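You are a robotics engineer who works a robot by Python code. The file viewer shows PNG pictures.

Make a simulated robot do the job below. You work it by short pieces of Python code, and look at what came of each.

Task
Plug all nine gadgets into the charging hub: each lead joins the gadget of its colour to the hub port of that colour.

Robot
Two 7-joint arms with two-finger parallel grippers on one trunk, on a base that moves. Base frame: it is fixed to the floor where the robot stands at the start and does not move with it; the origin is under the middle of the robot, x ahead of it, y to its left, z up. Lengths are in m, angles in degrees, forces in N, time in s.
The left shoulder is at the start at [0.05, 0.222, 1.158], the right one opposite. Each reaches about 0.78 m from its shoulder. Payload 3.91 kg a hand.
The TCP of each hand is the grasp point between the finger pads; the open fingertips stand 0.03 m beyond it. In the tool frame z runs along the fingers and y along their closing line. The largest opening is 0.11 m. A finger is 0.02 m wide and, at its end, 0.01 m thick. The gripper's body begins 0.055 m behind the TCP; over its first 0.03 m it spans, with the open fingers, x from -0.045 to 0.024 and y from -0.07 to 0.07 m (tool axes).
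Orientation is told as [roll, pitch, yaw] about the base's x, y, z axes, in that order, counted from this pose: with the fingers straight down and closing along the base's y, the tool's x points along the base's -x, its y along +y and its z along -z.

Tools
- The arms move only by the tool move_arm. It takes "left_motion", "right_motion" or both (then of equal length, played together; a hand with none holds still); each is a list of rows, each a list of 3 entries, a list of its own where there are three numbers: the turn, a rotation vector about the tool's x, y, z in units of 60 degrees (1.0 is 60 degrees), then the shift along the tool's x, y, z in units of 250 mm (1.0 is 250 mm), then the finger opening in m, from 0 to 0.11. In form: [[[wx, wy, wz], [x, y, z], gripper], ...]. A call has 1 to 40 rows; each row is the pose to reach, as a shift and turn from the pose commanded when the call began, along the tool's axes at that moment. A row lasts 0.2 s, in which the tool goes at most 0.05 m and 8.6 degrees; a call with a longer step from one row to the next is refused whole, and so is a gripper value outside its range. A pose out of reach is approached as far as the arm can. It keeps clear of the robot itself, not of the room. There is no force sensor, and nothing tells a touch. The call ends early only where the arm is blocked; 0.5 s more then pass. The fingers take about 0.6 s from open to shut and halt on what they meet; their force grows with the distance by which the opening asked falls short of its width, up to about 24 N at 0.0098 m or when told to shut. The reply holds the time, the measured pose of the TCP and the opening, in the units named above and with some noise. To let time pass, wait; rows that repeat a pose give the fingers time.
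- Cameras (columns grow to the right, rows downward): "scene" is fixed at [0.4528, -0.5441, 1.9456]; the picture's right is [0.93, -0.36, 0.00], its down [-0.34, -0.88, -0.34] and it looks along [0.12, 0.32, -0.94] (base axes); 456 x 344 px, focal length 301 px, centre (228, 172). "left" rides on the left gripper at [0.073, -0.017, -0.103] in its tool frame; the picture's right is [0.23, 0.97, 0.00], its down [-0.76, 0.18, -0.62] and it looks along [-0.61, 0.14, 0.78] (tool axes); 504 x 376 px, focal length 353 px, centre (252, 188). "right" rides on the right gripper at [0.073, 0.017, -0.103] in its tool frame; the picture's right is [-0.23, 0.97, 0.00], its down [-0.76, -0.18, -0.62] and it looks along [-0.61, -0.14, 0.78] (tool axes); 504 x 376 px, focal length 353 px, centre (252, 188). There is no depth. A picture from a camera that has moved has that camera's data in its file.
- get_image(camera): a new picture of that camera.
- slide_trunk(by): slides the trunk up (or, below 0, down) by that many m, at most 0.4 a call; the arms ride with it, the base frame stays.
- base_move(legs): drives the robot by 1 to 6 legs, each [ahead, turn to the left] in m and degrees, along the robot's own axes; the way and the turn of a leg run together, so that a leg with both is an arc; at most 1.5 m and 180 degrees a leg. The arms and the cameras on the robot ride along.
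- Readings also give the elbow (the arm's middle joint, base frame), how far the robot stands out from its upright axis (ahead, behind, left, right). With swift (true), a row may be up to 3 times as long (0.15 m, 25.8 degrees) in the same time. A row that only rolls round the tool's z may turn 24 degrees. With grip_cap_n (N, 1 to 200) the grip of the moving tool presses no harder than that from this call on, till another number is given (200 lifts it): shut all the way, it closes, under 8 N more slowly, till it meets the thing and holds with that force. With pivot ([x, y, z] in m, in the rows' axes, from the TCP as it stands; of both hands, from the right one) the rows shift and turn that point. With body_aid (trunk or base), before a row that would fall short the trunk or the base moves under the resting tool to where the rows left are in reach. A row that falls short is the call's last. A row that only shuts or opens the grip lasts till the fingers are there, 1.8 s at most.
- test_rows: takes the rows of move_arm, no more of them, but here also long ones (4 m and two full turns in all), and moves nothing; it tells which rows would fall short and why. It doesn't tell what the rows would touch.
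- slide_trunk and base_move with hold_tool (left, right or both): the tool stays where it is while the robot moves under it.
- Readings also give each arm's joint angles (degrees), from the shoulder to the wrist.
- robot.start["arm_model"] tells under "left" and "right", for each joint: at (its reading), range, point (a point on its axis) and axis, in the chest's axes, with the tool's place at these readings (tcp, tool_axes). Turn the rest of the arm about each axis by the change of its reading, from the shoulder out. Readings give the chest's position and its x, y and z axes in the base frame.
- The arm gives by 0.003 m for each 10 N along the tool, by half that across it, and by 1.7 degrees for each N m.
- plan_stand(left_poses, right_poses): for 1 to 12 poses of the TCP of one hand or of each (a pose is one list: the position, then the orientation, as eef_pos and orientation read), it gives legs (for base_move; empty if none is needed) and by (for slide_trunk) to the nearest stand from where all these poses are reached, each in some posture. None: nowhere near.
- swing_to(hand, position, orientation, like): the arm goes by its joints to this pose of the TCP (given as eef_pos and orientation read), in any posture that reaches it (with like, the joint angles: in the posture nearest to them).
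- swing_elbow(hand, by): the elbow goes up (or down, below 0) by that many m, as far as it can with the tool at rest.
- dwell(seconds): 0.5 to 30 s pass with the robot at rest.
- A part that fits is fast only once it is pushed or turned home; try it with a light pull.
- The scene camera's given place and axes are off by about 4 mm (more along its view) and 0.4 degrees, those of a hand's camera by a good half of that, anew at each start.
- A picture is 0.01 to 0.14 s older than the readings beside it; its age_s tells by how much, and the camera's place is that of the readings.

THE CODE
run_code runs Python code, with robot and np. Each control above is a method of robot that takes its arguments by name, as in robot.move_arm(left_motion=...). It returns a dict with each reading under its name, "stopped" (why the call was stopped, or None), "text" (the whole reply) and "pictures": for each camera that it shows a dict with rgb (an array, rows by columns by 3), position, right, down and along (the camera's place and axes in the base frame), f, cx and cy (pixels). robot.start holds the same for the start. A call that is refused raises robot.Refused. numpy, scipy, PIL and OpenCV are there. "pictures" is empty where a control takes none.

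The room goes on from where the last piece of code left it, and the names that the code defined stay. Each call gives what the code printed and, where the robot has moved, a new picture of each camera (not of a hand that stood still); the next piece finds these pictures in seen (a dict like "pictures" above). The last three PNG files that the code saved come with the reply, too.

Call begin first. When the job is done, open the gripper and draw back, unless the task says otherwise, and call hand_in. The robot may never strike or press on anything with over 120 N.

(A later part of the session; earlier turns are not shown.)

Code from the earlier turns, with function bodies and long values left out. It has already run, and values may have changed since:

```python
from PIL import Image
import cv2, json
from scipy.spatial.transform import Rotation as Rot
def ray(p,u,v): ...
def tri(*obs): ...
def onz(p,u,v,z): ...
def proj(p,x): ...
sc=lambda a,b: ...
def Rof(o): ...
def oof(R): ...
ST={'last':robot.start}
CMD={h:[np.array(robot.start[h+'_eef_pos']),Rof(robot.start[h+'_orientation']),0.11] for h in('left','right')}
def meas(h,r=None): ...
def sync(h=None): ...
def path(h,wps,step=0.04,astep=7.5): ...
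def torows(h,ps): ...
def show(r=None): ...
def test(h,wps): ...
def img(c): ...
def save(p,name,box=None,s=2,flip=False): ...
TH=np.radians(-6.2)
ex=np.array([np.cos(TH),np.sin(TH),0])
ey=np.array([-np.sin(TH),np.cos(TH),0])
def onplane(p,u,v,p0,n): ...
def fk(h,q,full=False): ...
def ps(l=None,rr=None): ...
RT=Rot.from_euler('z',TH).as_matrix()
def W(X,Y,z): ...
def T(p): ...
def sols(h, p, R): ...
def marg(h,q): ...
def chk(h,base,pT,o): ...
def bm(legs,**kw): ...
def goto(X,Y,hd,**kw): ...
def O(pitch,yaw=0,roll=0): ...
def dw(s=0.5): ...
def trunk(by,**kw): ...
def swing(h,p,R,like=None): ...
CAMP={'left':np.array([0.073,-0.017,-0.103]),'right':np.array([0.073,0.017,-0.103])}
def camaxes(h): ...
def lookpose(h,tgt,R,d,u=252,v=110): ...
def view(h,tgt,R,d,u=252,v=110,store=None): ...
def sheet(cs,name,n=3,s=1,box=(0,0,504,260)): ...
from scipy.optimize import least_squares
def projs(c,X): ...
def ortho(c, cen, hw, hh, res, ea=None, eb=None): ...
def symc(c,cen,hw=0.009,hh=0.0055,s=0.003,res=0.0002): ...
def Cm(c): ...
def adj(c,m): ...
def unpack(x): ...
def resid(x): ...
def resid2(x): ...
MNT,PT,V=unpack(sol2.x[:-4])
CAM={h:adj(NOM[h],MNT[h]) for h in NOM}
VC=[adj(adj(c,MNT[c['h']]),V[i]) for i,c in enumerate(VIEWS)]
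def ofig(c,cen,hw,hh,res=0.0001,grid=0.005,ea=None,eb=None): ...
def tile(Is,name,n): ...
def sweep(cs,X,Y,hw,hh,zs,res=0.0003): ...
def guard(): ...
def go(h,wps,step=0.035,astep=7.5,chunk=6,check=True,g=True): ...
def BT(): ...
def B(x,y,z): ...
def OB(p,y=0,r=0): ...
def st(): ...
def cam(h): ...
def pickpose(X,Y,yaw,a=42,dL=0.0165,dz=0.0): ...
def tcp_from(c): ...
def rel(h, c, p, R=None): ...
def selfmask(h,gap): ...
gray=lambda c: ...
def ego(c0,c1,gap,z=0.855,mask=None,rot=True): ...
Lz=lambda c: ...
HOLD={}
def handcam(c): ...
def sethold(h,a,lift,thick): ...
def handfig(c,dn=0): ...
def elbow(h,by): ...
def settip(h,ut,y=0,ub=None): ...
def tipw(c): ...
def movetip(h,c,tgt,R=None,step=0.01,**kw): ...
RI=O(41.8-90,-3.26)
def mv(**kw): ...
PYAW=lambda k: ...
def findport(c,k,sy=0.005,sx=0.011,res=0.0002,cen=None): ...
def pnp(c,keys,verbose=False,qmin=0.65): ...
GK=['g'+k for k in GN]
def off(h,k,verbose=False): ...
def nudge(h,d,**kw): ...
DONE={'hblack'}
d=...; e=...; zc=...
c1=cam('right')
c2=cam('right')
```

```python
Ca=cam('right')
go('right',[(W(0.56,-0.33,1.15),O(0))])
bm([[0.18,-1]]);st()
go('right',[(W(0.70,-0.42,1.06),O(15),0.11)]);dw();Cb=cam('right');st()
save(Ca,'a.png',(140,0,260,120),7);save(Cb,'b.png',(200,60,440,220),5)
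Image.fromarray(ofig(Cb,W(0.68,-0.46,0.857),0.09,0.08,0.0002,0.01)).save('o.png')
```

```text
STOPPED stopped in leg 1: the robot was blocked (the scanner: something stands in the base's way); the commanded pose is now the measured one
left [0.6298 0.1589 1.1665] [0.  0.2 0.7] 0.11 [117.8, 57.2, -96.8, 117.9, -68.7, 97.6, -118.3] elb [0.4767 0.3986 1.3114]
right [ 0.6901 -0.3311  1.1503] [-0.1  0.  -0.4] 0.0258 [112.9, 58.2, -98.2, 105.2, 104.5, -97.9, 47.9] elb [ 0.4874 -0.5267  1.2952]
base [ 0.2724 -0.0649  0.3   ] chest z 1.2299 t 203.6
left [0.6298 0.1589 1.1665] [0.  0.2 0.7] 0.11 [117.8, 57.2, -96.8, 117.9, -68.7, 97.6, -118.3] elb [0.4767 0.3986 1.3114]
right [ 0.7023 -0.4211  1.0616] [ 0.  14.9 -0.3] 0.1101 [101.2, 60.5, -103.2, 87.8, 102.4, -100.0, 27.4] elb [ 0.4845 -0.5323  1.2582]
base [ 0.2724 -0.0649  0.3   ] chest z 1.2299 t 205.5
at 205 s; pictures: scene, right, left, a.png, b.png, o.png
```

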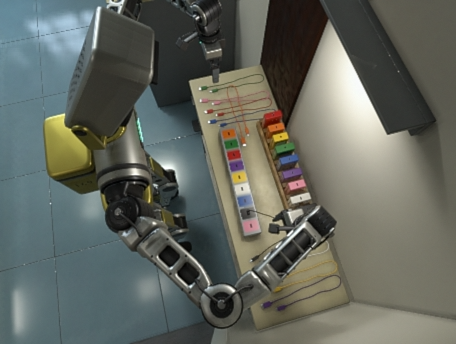

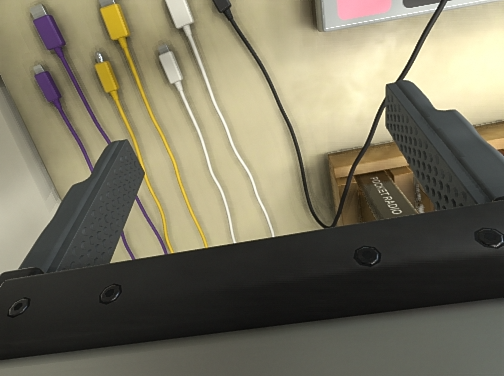

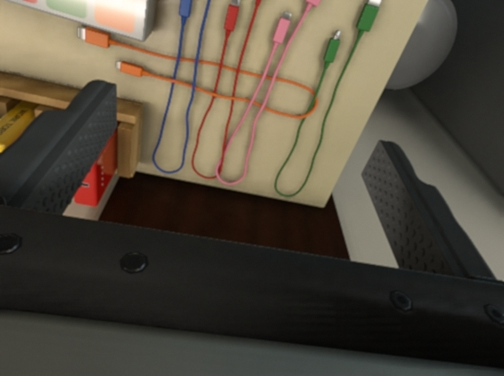

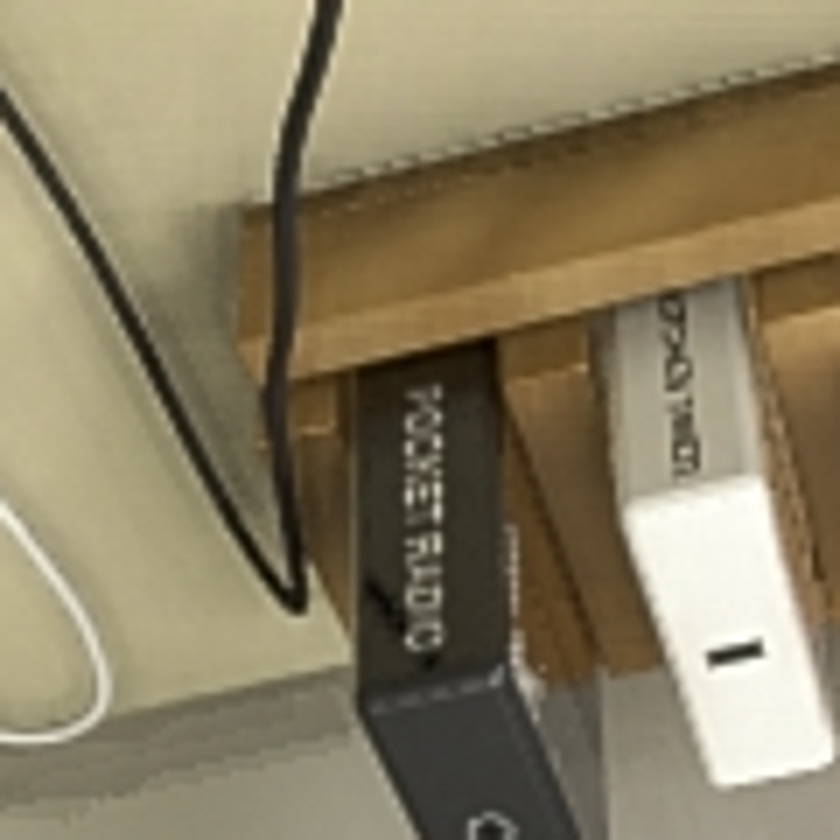

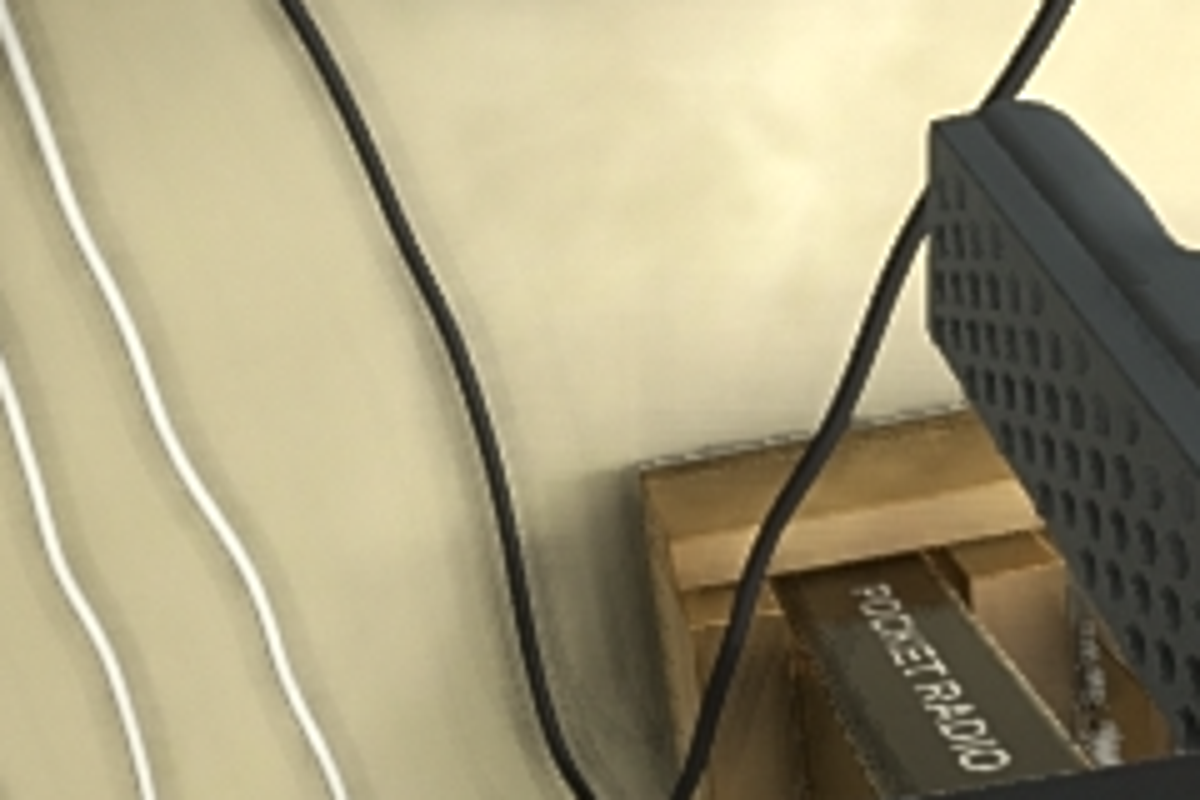

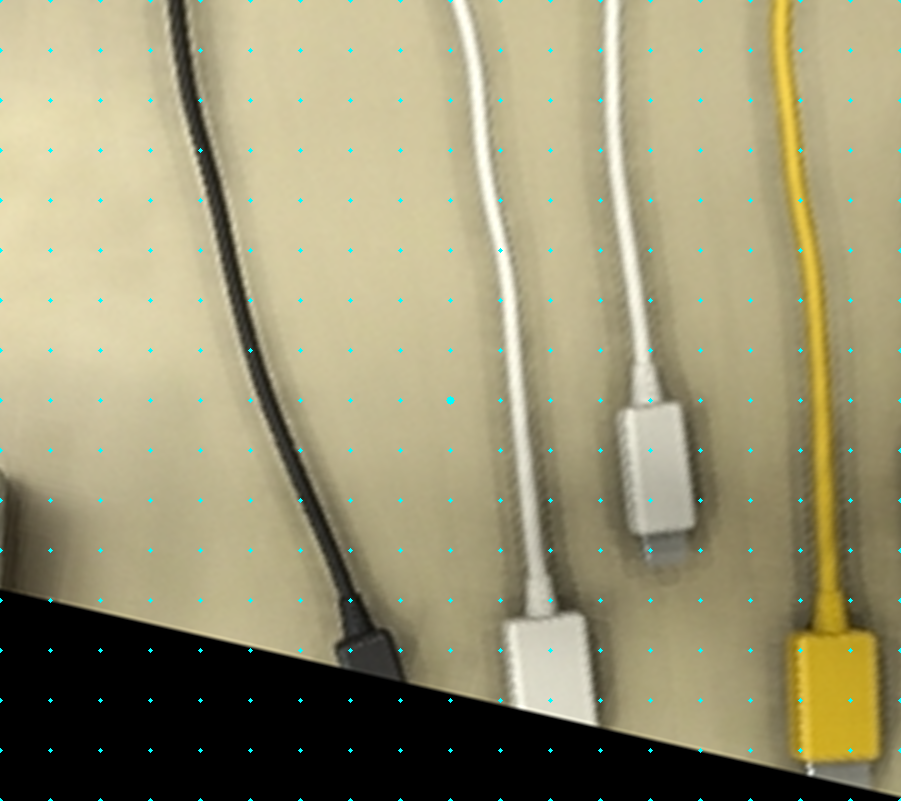

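```python
for a,b in[((237,345),(670,540)),((240,208),(640,468)),((360,712),None)]:
    if b: x,e=tri((Ca,140+a[0]/7,a[1]/7),(Cb,200+b[0]/5,60+b[1]/5));print(T(x),e)
print('hub corner',T(onz(Cb,322,31,0.89)))
c=VC[16];print('gblack corners',[T(onz(c,u/1.6,v/1.6,0.9726)) for u,v in[(172,128),(245,113),(300,272),(240,282)]])
go('right',[(W(0.62,-0.25,1.2),O(-10,50))])
go('left',[(W(0.66,0.10,1.12),O(0))])
go('right',[(W(0.62,-0.22,1.22),O(-40,80))]);dw();c=cam('right')
def draw(c,pts,s=3,box=(0,0,504,376)):
    I=np.array(Image.fromarray(c['rgb']).crop(box).resize(((box[2]-box[0])*s,(box[3]-box[1])*s),Image.BICUBIC))
    for x in pts:
        u,v=proj(c,x);cv2.circle(I,(int((u-box[0])*s),int((v-box[1])*s)),3,(255,0,0),-1)
    return I
p,R=meas('left')
pts=[p+R@np.array([x,y,z]) for x in(-.045,.024) for y in(-.07,.07) for z in(-.055,-.085)]+[p+R@np.array([0,0,z]) for z in(-.1,-.13,-.16,-.19)]+[p+R@CAMP['left']]
Image.fromarray(draw(c,pts)).rotate(180).save('r.png');st()
```

```text
[ 0.7735 -0.3782  0.8909] [0.002063241248262839, 0.0020632412482628243]
[ 0.7729 -0.3783  0.8525] [0.002543593293979724, 0.002543593293979894]
hub corner [ 0.6652 -0.3715  0.89  ]
gblack corners [array([ 0.786 , -0.3562,  0.9726]), array([ 0.7867, -0.3293,  0.9726]), array([ 0.8546, -0.3333,  0.9726]), array([ 0.8538, -0.3598,  0.9726])]
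left [0.6588 0.0981 1.1215] [-0.2  0.3  0.2] 0.11 [111.0, 45.2, -99.5, 113.5, -74.1, 89.2, -113.1] elb [0.5253 0.3574 1.3087]
right [ 0.6207 -0.221   1.2184] [ -0.1 -39.8  80. ] 0.1101 [104.5, 70.2, -77.3, 123.5, 124.4, -71.6, -22.4] elb [ 0.4387 -0.5602  1.2655]
base [ 0.2724 -0.0649  0.3   ] chest z 1.2313 t 211.2
at 211 s; pictures: scene, right, left, r.png
```

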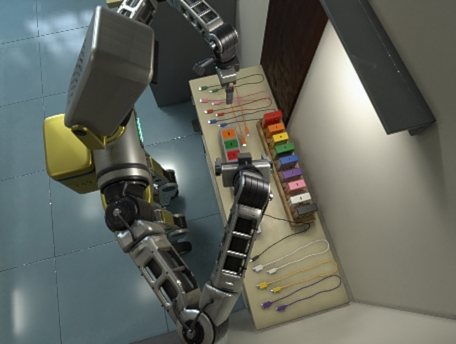

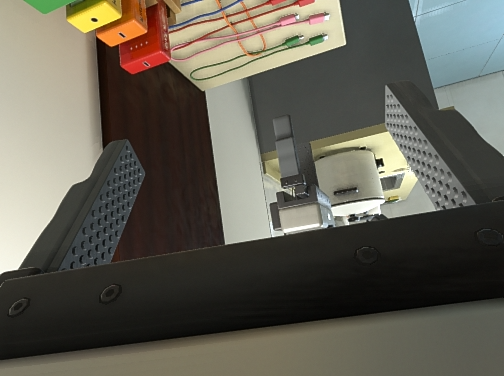

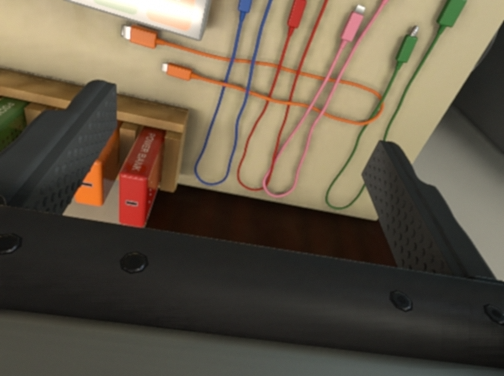

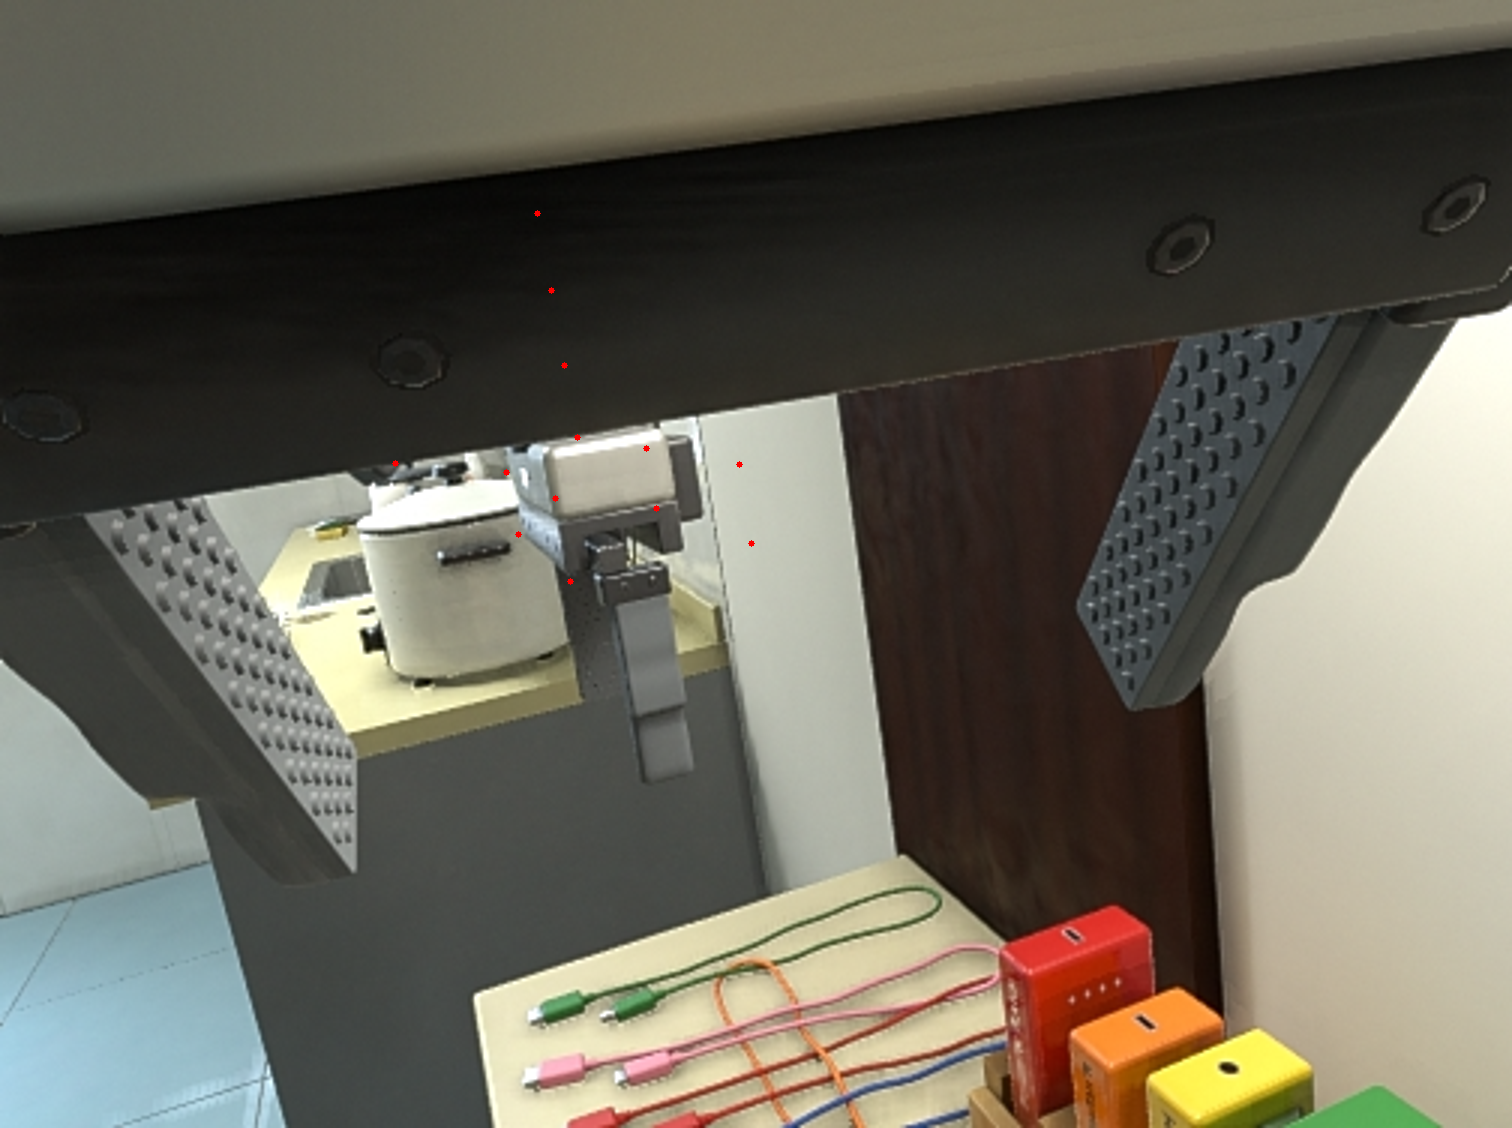

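```python
go('left',[(W(0.66,0.10,1.02),O(0))])
go('right',[(W(0.63,-0.20,1.2),O(-50,80))]);dw();c=cam('right')
p,R=meas('left')
pts=[p+R@np.array([x,0,z]) for x in(-.045,0,.045) for z in(-.055,-.085,-.115,-.145,-.19)]+[p+R@CAMP['left']]
Image.fromarray(draw(c,pts,5,(170,0,400,240))).rotate(180).save('r.png')
go('left',[(W(0.66,0.10,1.02),O(0,-80))]);dw();c=cam('right')
p,R=meas('left')
pts=[p+R@np.array([-0.03,y,z]) for y in(-.07,-.035,0,.035,.07) for z in(-.055,-.085,-.115,-.145,-.19)]
Image.fromarray(draw(c,pts,5,(170,0,400,240))).rotate(180).save('r2.png');st()
```

```text
left hand would fall short: row 4 (row 4: joint 7 at its end (1 is at the shoulder); short by 0.0 m and 18.0 degrees; another posture of the arm reaches the last pose; with body_aid the robot looks for a place from which the rows are in reach)
Traceback (most recent call last):
  File "code46", line 7, in <module>
    go('left',[(W(0.66,0.10,1.02),O(0,-80))]);dw();c=cam('right')
    ~~^^^^^^^^^^^^^^^^^^^^^^^^^^^^^^^^^^^^^^^
  File "code20", line 8, in go
    if 'every row' not in t: print(t);raise RuntimeError('reach')
                                      ^^^^^^^^^^^^^^^^^^^^^^^^^^^
RuntimeError: reach
at 214 s; pictures: scene, right, left, r.png
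```

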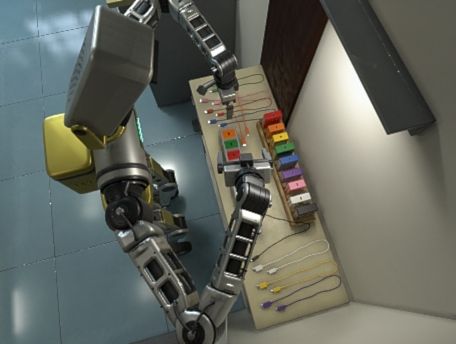

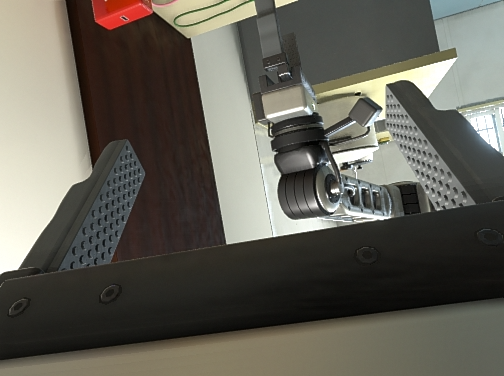

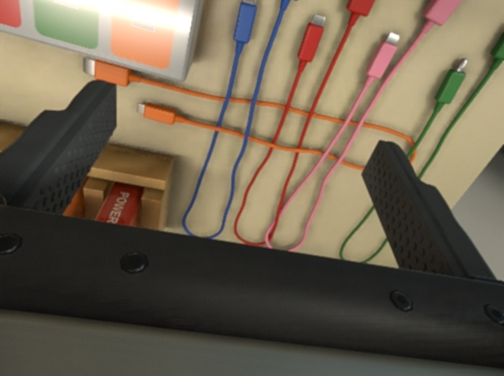

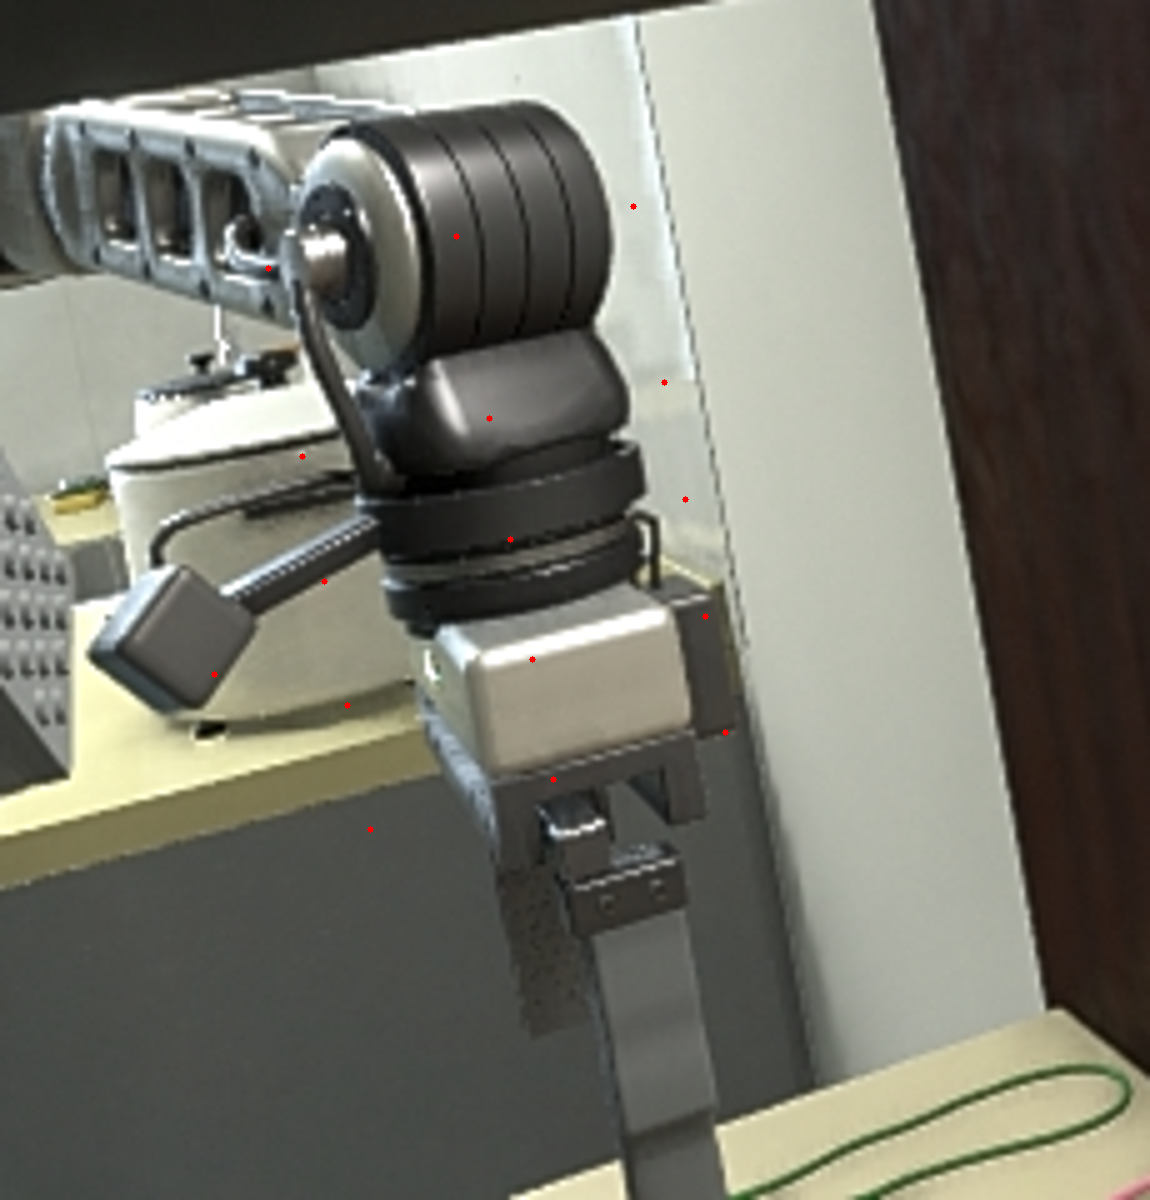

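```python
def boxpts(x,y,z,d=0.008):
    g=[np.linspace(a,b,max(2,int(np.ceil((b-a)/d))+1)) for a,b in(x,y,z)]
    return np.stack(np.meshgrid(*g),-1).reshape(-1,3)
def handparts(h,gap):
    s=1 if h=='right' else -1;P_={}
    P_['rail']=boxpts((-.024,.024),(-.07,.07),(-.092,-.055));P_['box']=boxpts((-.046,-.024),(-.04,.04),(-.093,-.055))
    a=np.linspace(0,2*np.pi,24);P_['flange']=np.array([[r*np.cos(t),r*np.sin(t),z] for t in a for z,r in[(-.1,.036),(-.12,.036),(-.14,.038),(-.16,.046),(-.19,.052),(-.215,.04),(-.23,.02)]])
    P_['cam']=boxpts((.062,.102),(s*.019-.022,s*.019+.022),(-.134,-.094))
    f=np.r_[boxpts((-.0096,.0096),(0,.01),(.005,.0295),.004),boxpts((-.011,.011),(0,.016),(-.055,.005),.005)]
    P_['fing']=np.r_[f+[0,gap/2,0],f*[1,-1,1]-[0,gap/2,0]];return P_
PLUGGED={'hblack'}
def obstacles():
    Ob={'table':([.557,-.661,.8],[.89,.335,.85],0),'wall':([.878,-1,0],[1.2,1,2],0),'side':([.43,-1,0],[1,-.66,2],0),'rack':([.773,-.379,.85],[.872,.056,.893],0)}
    Ob['hub']=([.6458-.031,-.1544-.217,.85],[.6458+.031,-.1544+.217,.89],-3.28)
    for k in GK:
        p=T(PT[k]);Ob[k]=([p[0]-.037,p[1]-.014,.85],[p[0]+.037,p[1]+.014,p[2]],0)
    for k in PLUGGED:
        p=T(PT[k]);Ob['plug'+k]=(p-[.005,.008,0],p+[.005,.008,.036],0)
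    return Ob
def clear(h,p,R,gap,skip=(),n=4):
    out=[]
    for pn,X in handparts(h,gap).items():
        Xt=(X@R.T+p)@RT
        for on,(lo,hi,yw) in obstacles().items():
            if (pn,on) in skip or on in skip:continue
            lo=np.array(lo);hi=np.array(hi);cc=(lo+hi)/2;q=Xt-cc
            if yw:q=q@Rot.from_euler('z',yw,degrees=True).as_matrix()
            dd=np.abs(q)-(hi-lo)/2;sd=np.linalg.norm(np.maximum(dd,0),axis=1)+np.minimum(dd.max(1),0)
            out.append((round(float(sd.min())*1e3,1),pn,on))
    return sorted(out)[:n]
def clearpath(h,wps,gap=None):
    ps_=path(h,wps,0.015,4);o=[clear(h,p,R,g if g>0 else 0.015,n=1)[0]+(i,len(ps_)) for i,(p,R,g) in enumerate(ps_)];return min(o)
def gosafe(h,wps,mn=4,**kw):
    m=clearpath(h,wps)
    if m[0]<mn: print('clearance',m);raise RuntimeError('clear')
    return go(h,wps,**kw)
def guard():
    e=T(ST['last']['right_elbow'])
    if e[0]>0.38 and e[1]<-0.59: print('ELBOW near wall',e);raise RuntimeError('elbow')
HV={}
def pfig(c,X,Y,yaw,z=0.857,hw=0.03,hh=0.035):
    Ry=Rot.from_euler('z',yaw,degrees=True).as_matrix();cen=W(X,Y,z)
    I=ofig(c,cen+Ry@ex*0.01,hw,hh,0.0001,0.005,-Ry@ey,-Ry@ex);cx,cy=I.shape[1]//2,I.shape[0]//2+100
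    cv2.drawMarker(I,(cx,cy),(255,0,255),cv2.MARKER_CROSS,30,1);return I
def hover(h,X,Y,yaw,a=42,up=0.035,via=0.12,gap=0.045,pre=[]):
    p,R=pickpose(X,Y,yaw,a);print('grasp clearance',clear(h,p,R,0.024,skip=[('fing','table')]))
    gosafe(h,pre+[(p+[0,0,via],R,gap),(p+[0,0,up],R,gap)]);dw();c=cam(h)
    HV[h]=dict(c=c,X=X,Y=Y,yaw=yaw,a=a);Image.fromarray(pfig(c,X,Y,yaw)).save('o.png');st()
def fromfig(h,front,back):
    # pixel places of the body's front and back centre in the hover figure
    v=HV[h];Ry=Rot.from_euler('z',v['yaw'],degrees=True).as_matrix()[:2,:2]
    f=lambda q:np.array([v['X'],v['Y']])+Ry@np.array([(450-q[1])*1e-4,(300-q[0])*1e-4])
    F,Bk=f(front),f(back);return F[0],F[1],np.degrees(np.arctan2(*(Bk-F)[::-1]))
def grab(h,X,Y,yaw,gap,thick,dL=0.017,a=None):
    a=a or HV[h]['a'];p,R=pickpose(X,Y,yaw,a,dL);cl=clear(h,p,R,gap,skip=[('fing','table')]);print(X,Y,yaw,cl)
    if cl[0][0]<1: raise RuntimeError('clear')
    pc,Rc=rel(h,HV[h]['c'],p,R)
    go(h,[(pc+[0,0,0.022],Rc,gap),(pc+[0,0,0.022],Rc,gap),(pc+[0,0,0.003],Rc)],step=0.01);dw()
    c0=cam(h);zl=Lz(c0)[2];dz=0.003;slow=0;zs=[zl]
    for i in range(9):
        dz-=0.001;mv(**{h:[(pc+[0,0,dz],)]});e,n=ego(c0,cam(h),gap);z=Lz(e)[2];zs.append(z)
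        slow=slow+1 if zl-z<0.0004 else 0;zl=z
        if slow>=2 and z<0.8525:break
    print('descent',np.round(np.array(zs)*1e3,1),n)
    mv(**{h:[(pc+[0,0,dz+0.0022],)]});dw();g0=cam(h)
    mv(**{h:[(None,None,0.0)]});dw();g1=cam(h);e,n=ego(c0,g1,gap);lift=max(0,Lz(e)[2]-zl)
    Rg=tcp_from(e)[1];aa=np.degrees(np.arctan2(Rg[2,0],-Rg[2,2]));print('gap',ST['last'][h+'_finger_gap'],'lift',lift,'a',aa,'ori',oof(Rg))
    sethold(h,aa,lift,thick)
    go(h,[(CMD[h][0]+[0,0,0.03],)],step=0.01);dw();g2=cam(h);HOLD[h]['ref']=g2;print('gap',ST['last'][h+'_finger_gap'])
    tile([handfig(g0,thick/2),handfig(g1,thick/2),handfig(g2,thick/2),handfig(g2,0)],'o.png',4)
go('left',[(W(0.60,0.18,1.17),O(0))])
go('right',[(W(0.62,-0.28,1.18),O(-10,30)),(W(0.64,-0.40,1.1),O(20,10))])
hover('right',0.609,-0.449,14)
```

```text
grasp clearance [(15.6, 'rail', 'hub'), (23.1, 'flange', 'gblack'), (27.0, 'box', 'hub'), (35.2, 'fing', 'hub')]
left [0.5981 0.1825 1.1709] [-0.2  0.3  0.2] 0.11 [120.2, 64.5, -96.7, 124.4, -67.3, 99.5, -119.0] elb [0.4427 0.4193 1.3039]
right [ 0.6365 -0.4424  0.9145] [ 0.1 41.9 14.1] 0.0449 [83.9, 49.6, -116.2, 74.8, 102.2, -100.5, 9.7] elb [ 0.5262 -0.5012  1.2004]
base [ 0.2724 -0.0649  0.3   ] chest z 1.2327 t 222.8
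at 223 s; pictures: scene, right, left, o.png
```

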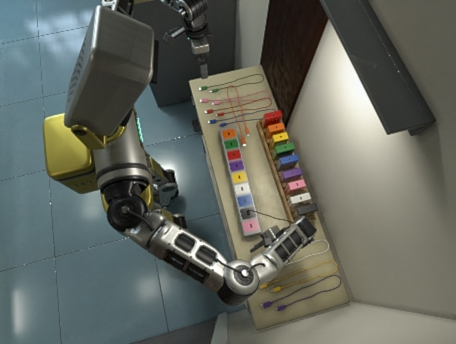

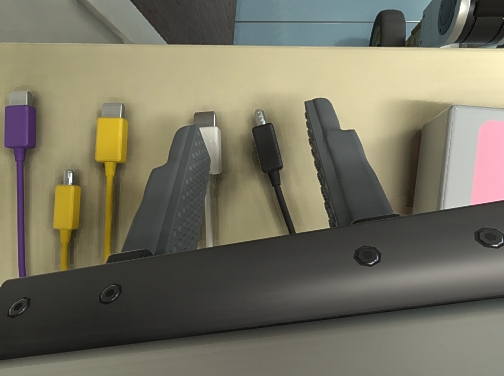

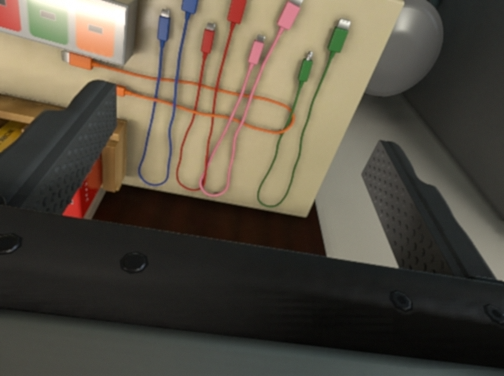

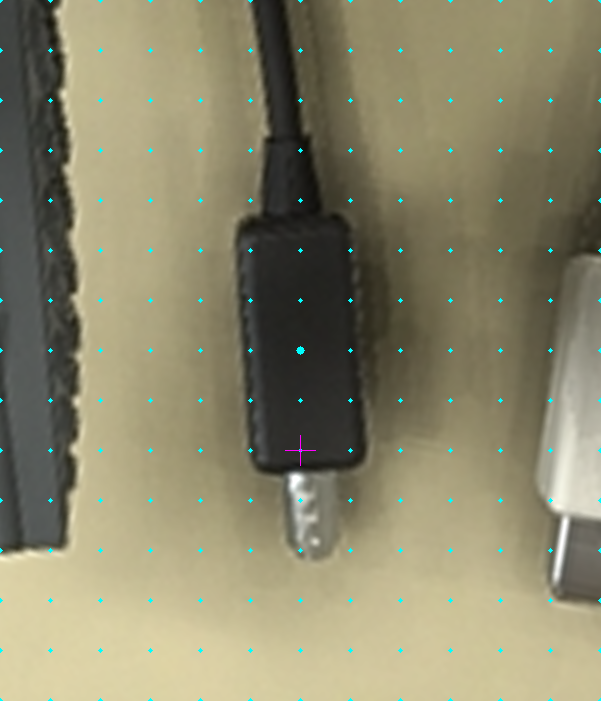

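```python
grab('right',*fromfig('right',(310,471),(293,214)),0.020,0.008,dL=0.0175)
```

```text
0.6072043008704201 -0.45047833170703533 17.784479909487946 [(13.2, 'rail', 'hub'), (18.7, 'flange', 'gblack'), (22.0, 'box', 'hub'), (34.8, 'fing', 'hub')]
descent [852.7 852.7 851.  850.4 850.4 850.3] 69
gap 0.0113 lift 0 a 42.11947114065372 ori [ 0.1937 42.1195 11.728 ]
gap 0.0113
at 231 s; pictures: scene, right, o.png
```

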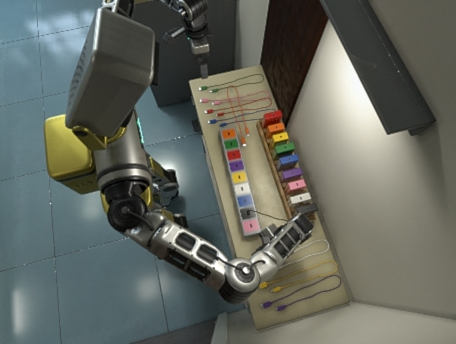

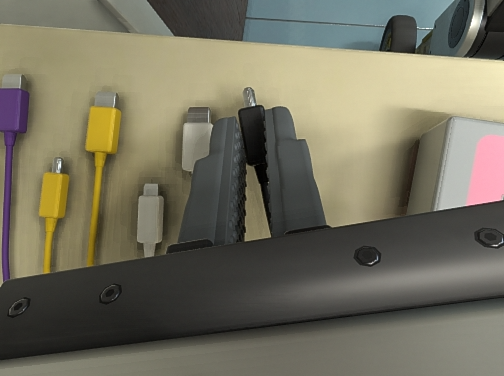

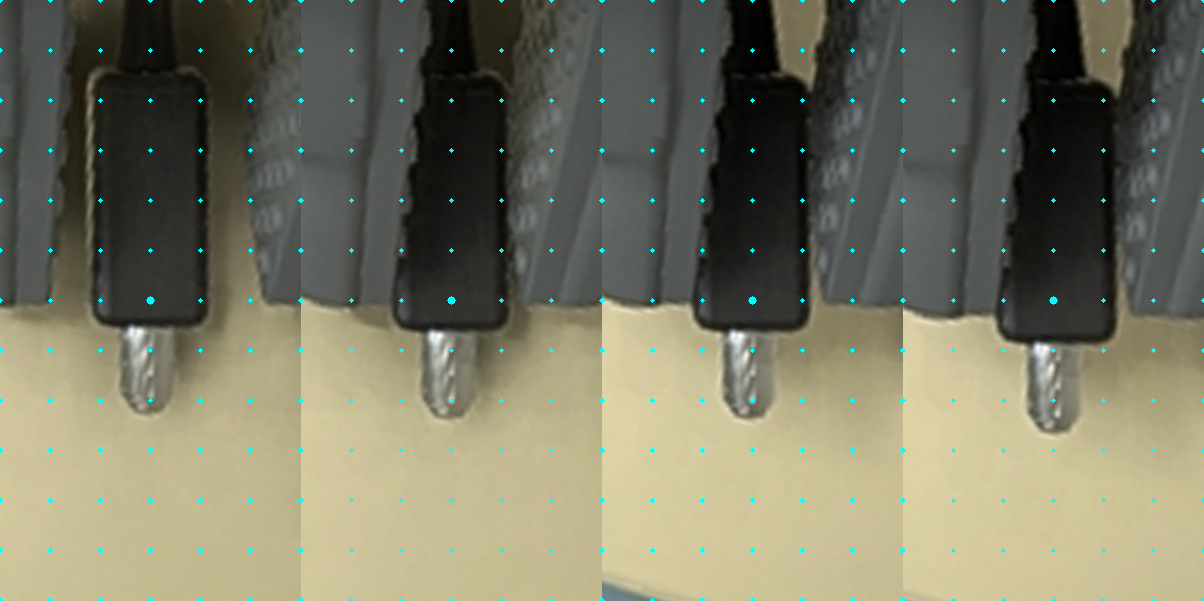

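```python
settip('right',0.0278,-0.0001,0.018)
def inspose(h,k,dz,yaw=None):
    R=O(HOLD[h]['a']-90,PYAW(k) if yaw is None else yaw);return PT[k]+[0,0,dz]-R@HOLD[h]['tip'],R
p,R=inspose('right','gblack',0.02);print(clear('right',*inspose('right','gblack',-0.009),0.012))
gosafe('right',[(W(0.65,-0.43,1.03),O(30,8)),(W(0.72,-0.39,1.07),O(-15,0)),(p+[0,0,0.02],R),(p,R)]);dw();st()
e,d=off('right','gblack',True)
tile([handfig(HOLD['right']['ref']),handfig(e)],'o.png',2)
save(e,'r.png',(0,0,504,240),3,True)
```

```text
[(4.6, 'fing', 'gblack'), (38.3, 'fing', 'gwhite'), (52.0, 'fing', 'wall'), (64.9, 'fing', 'gpink')]
left [0.5982 0.1825 1.1709] [-0.2  0.3  0.2] 0.11 [120.0, 64.7, -96.9, 124.6, -67.6, 99.2, -119.0] elb [0.4444 0.4189 1.3039]
right [ 0.7968 -0.3474  1.0315] [  0.1 -47.8  -0.3] 0.0113 [91.2, 65.6, -106.5, 115.0, 36.9, -51.6, 72.8] elb [ 0.4609 -0.5494  1.2317]
base [ 0.2724 -0.0649  0.3   ] chest z 1.235 t 236.1
gblack [ 1.8 -0.2  0. ] 0.95
  tip [ 0.1  -0.85 17.8 ] ori [ -0.  -47.8  -0.2] [('gblack', 0.0)]
at 236 s; pictures: scene, right, o.png, r.png
```

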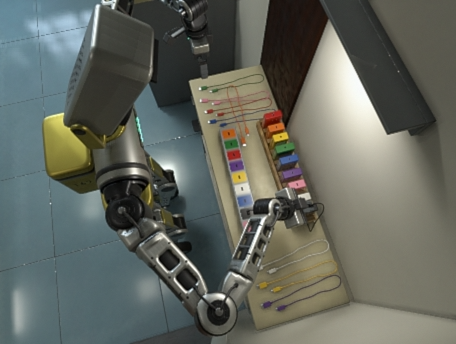

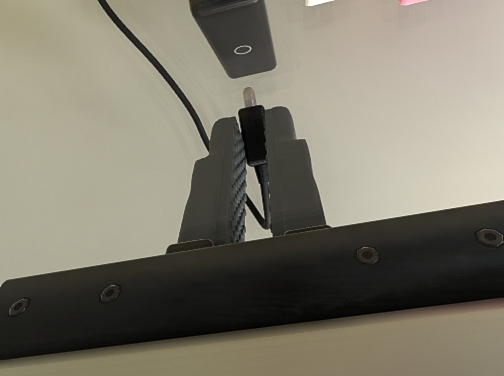

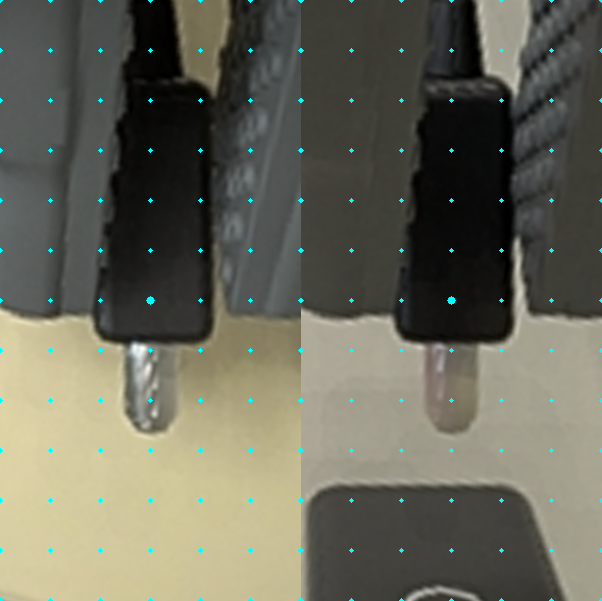

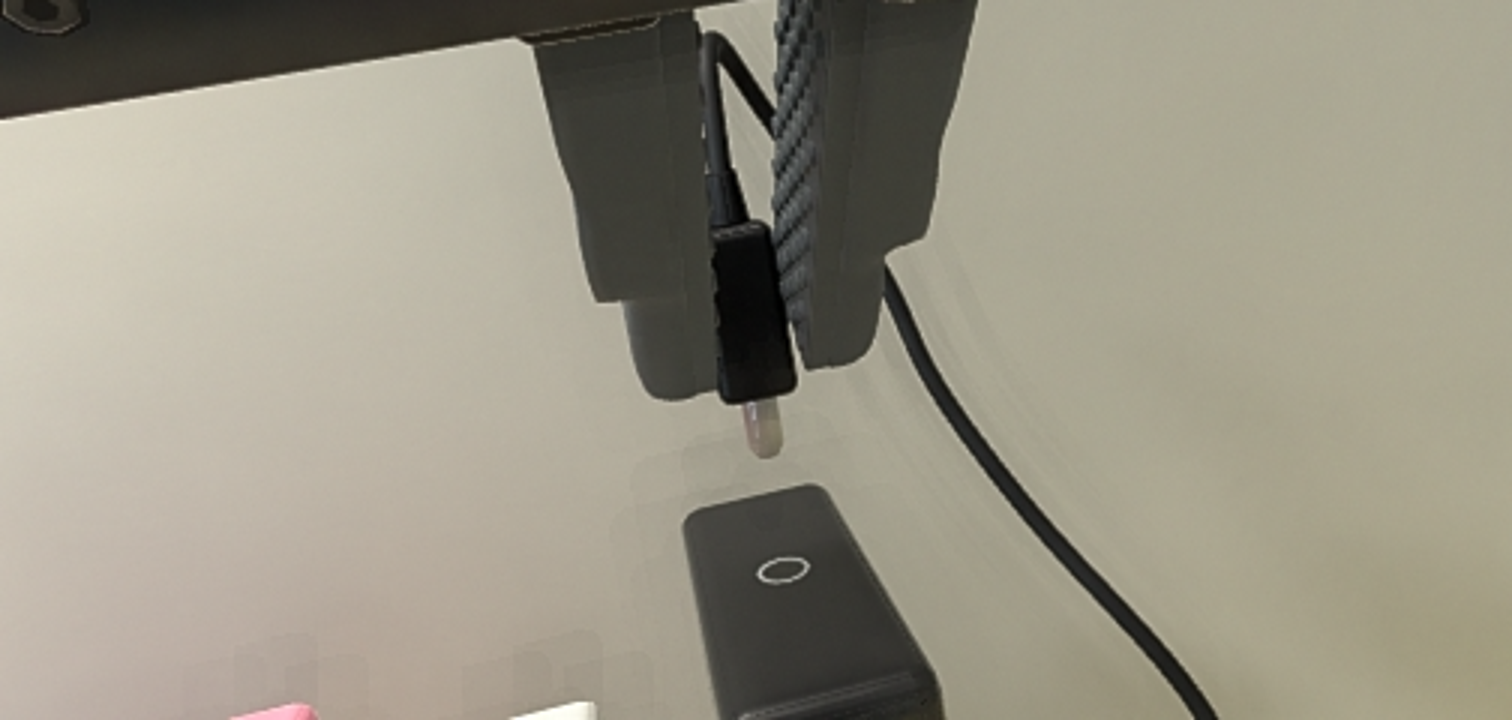

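```python
def align(h,k,e,dz=0.003,bias=(0,0),tol=0.00035,n=5):
    R=inspose(h,k,0)[1];b=np.array([bias[0],bias[1],dz])
    movetip(h,e,PT[k]+RT@(b+[0,0,0.0015]),R,step=0.004);dw();e,d=off(h,k)
    for i in range(n):
        er=d-b
        if np.hypot(er[0],er[1])<tol and er[2]<0.001:break
        nudge(h,[-er[0],-er[1],-np.clip(er[2],0,0.002)]);dw();e,d=off(h,k)
    return e,d
e,d=align('right','gblack',e)
save(e,'r.png',(150,0,450,180),5,True)
```

```text
tip [-1.08 -0.35  5.61] ori [  0.1 -47.8  -0.3] [('gblack', 0.0)]
  tip [0.93 0.2  3.45] ori [ -0.1 -47.8  -0.3] [('gblack', 0.0)]
  tip [0.29 0.45 3.27] ori [  0.1 -47.9  -0.3] [('gblack', 0.0)]
  tip [ 0.36 -0.65  3.14] ori [  0.  -48.   -0.2] [('gblack', 0.0)]
  tip [0.15 0.38 3.24] ori [  0.1 -47.8  -0.3] [('gblack', 0.0)]
  tip [0.14 0.38 3.28] ori [  0.1 -47.8  -0.3] [('gblack', 0.0)]
at 243 s; pictures: scene, right, r.png
```

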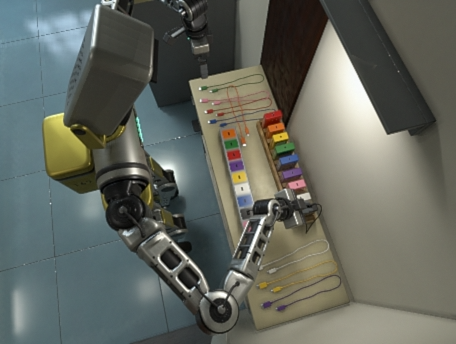

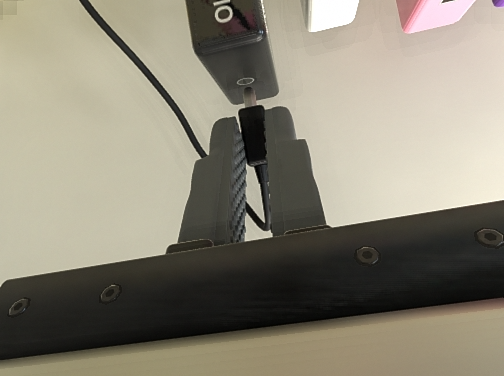

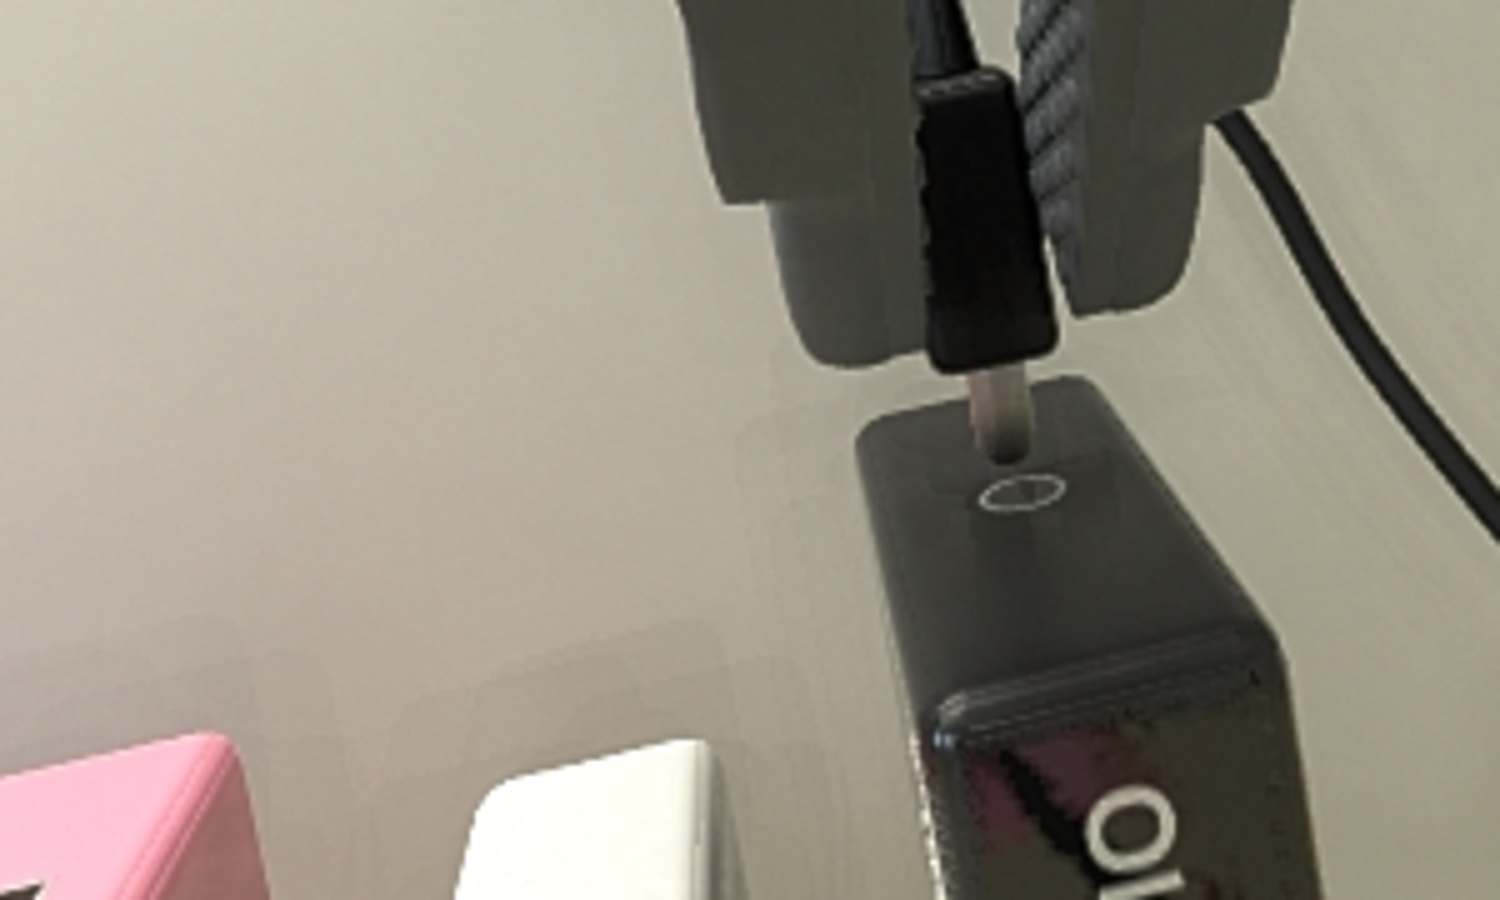

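```python
def raybox(c,u,v,pad=0.0):
    o,d=ray(c,u,v);o=T(o);d=T(d);best=(9,None)
    for on,(lo,hi,yw) in obstacles().items():
        if on in('wall','side','table'):continue
        lo=np.array(lo)-pad;hi=np.array(hi)+pad;cc=(lo+hi)/2;Ry=Rot.from_euler('z',yw,degrees=True).as_matrix()
        oo=Ry.T@(o-cc);dd=Ry.T@d;hf=(hi-lo)/2
        t1=(-hf-oo)/dd;t2=(hf-oo)/dd;tn=np.minimum(t1,t2).max();tf=np.maximum(t1,t2).min()
        if tn<tf and 0<tn<best[0]:best=(tn,on)
    return (None,None) if best[1] is None else (RT@(o+d*best[0]),best[1])
class Track:
    def __init__(s,c):
        s.c=c;m=selfmask(c['h'],0.012);H=HOLD[c['h']]
        X=np.array([H['o']+H['u']*a+[0,b,0] for a in(-.05,H['ut']+0.013) for b in(-.023,.023)])
        m2=m.copy();cv2.fillConvexPoly(m2,cv2.convexHull(projs(CAM[c['h']],X).astype(np.int32)),0)
        f=cv2.goodFeaturesToTrack(gray(c),200,0.01,4,mask=m2)[:,0];F=[];X=[]
        for u,v in f:
            if v<7 or u<7 or u>497: continue
            x,on=raybox(c,u+.5,v+.5)
            if x is None:x,on=raybox(c,u+.5,v+.5,0.0015)
            if x is not None:F.append((u,v));X.append(x)
        s.f=np.array(F,np.float32);s.X=np.array(X)
    def __call__(s,c1):
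        g=(projs(c1,s.X)-.5).astype(np.float32)
        g,ok,er=cv2.calcOpticalFlowPyrLK(gray(s.c),gray(c1),s.f,g,winSize=(11,11),maxLevel=1,flags=cv2.OPTFLOW_USE_INITIAL_FLOW)
        ok=ok[:,0]>0
        fn=lambda m:np.r_[(projs(adj(c1,m),s.X[ok])-g[ok]-.5).ravel()/.4,m/np.array([.001]*3+[.0012]*3)]
        so=least_squares(fn,np.zeros(6),x_scale=1e-3,loss='soft_l1');so=least_squares(fn,so.x,x_scale=1e-3,loss='cauchy')
        s.n=int((np.abs(so.fun[:-6]).reshape(-1,2).max(1)<1.5).sum());return adj(c1,so.x)
PS={}
def look(h):
    S=PS[h];c=cam(h);e=S['tr'](c);d=T(tipw(e)-PT[S['k']]);o=oof(tcp_from(e)[1])-[0,0,np.degrees(TH)]
    S['e']=e;S['d']=d;S['log'].append(e);print('  cmd %.1f'%(S['zc']*1e3),'tip',np.round(d*1e3,2),'ori',np.round(o,1),S['tr'].n);return d
def start(h,k,e): PS[h]=dict(k=k,tr=Track(e),zc=T(tipw(e)-PT[k])[2],d=T(tipw(e)-PT[k]),e=e,log=[e])
def push(h,maxlag=0.008,step=0.0015,n=20,first=0.003):
    S=PS[h];depth=HOLD[h]['ut']-HOLD[h]['ub']
    for i in range(n):
        s=first if (i==0 and S['d'][2]>0.002) else step
        nudge(h,[0,0,-s]);S['zc']-=s;d=look(h)
        lag=d[2]-S['zc']
        if lag>(0.004 if d[2]>-0.0012 else maxlag): print('lag',round(lag*1e3,1));break
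    sheet([S['log'][0],S['log'][len(S['log'])//2],S['log'][-1]],'r.png',3,4,(190,50,320,180))
start('right','gblack',e);print(len(PS['right']['tr'].f));DONE.add('gblack')
push('right')
```

```text
45
  cmd 0.3 tip [0.14 0.03 0.26] ori [  0.  -47.8  -0.4] 27
  cmd -1.2 tip [-0.35  0.01 -1.09] ori [  0.2 -47.8  -0.5] 21
  cmd -2.7 tip [ 0.1  -0.09 -1.79] ori [ -0.1 -48.   -0.9] 25
  cmd -4.2 tip [ 0.19 -0.11 -2.78] ori [ -0.  -48.   -0.9] 21
  cmd -5.7 tip [ 0.2  -0.22 -3.16] ori [  0.  -48.   -1.1] 24
  cmd -7.2 tip [ 0.51 -0.04 -4.02] ori [ -0.  -48.3  -0.8] 16
  cmd -8.7 tip [ 0.2  -0.03 -4.52] ori [ -0.  -48.3  -0.8] 20
  cmd -10.2 tip [ 0.33 -0.   -4.71] ori [ -0.1 -48.3  -0.7] 22
  cmd -11.7 tip [ 0.22  0.06 -5.2 ] ori [ -0.2 -48.6  -0.6] 21
  cmd -13.2 tip [ 0.04 -0.11 -8.17] ori [ -0.1 -48.4  -0.9] 20
  cmd -14.7 tip [ 0.39  0.02 -8.79] ori [ -0.1 -48.4  -0.7] 15
  cmd -16.2 tip [-0.19  0.07 -9.09] ori [ -0.1 -48.6  -0.7] 11
  cmd -17.7 tip [ 0.01  0.1  -9.18] ori [ -0.1 -48.8  -0.6] 14
lag 8.5
at 248 s; pictures: scene, right, r.png
```

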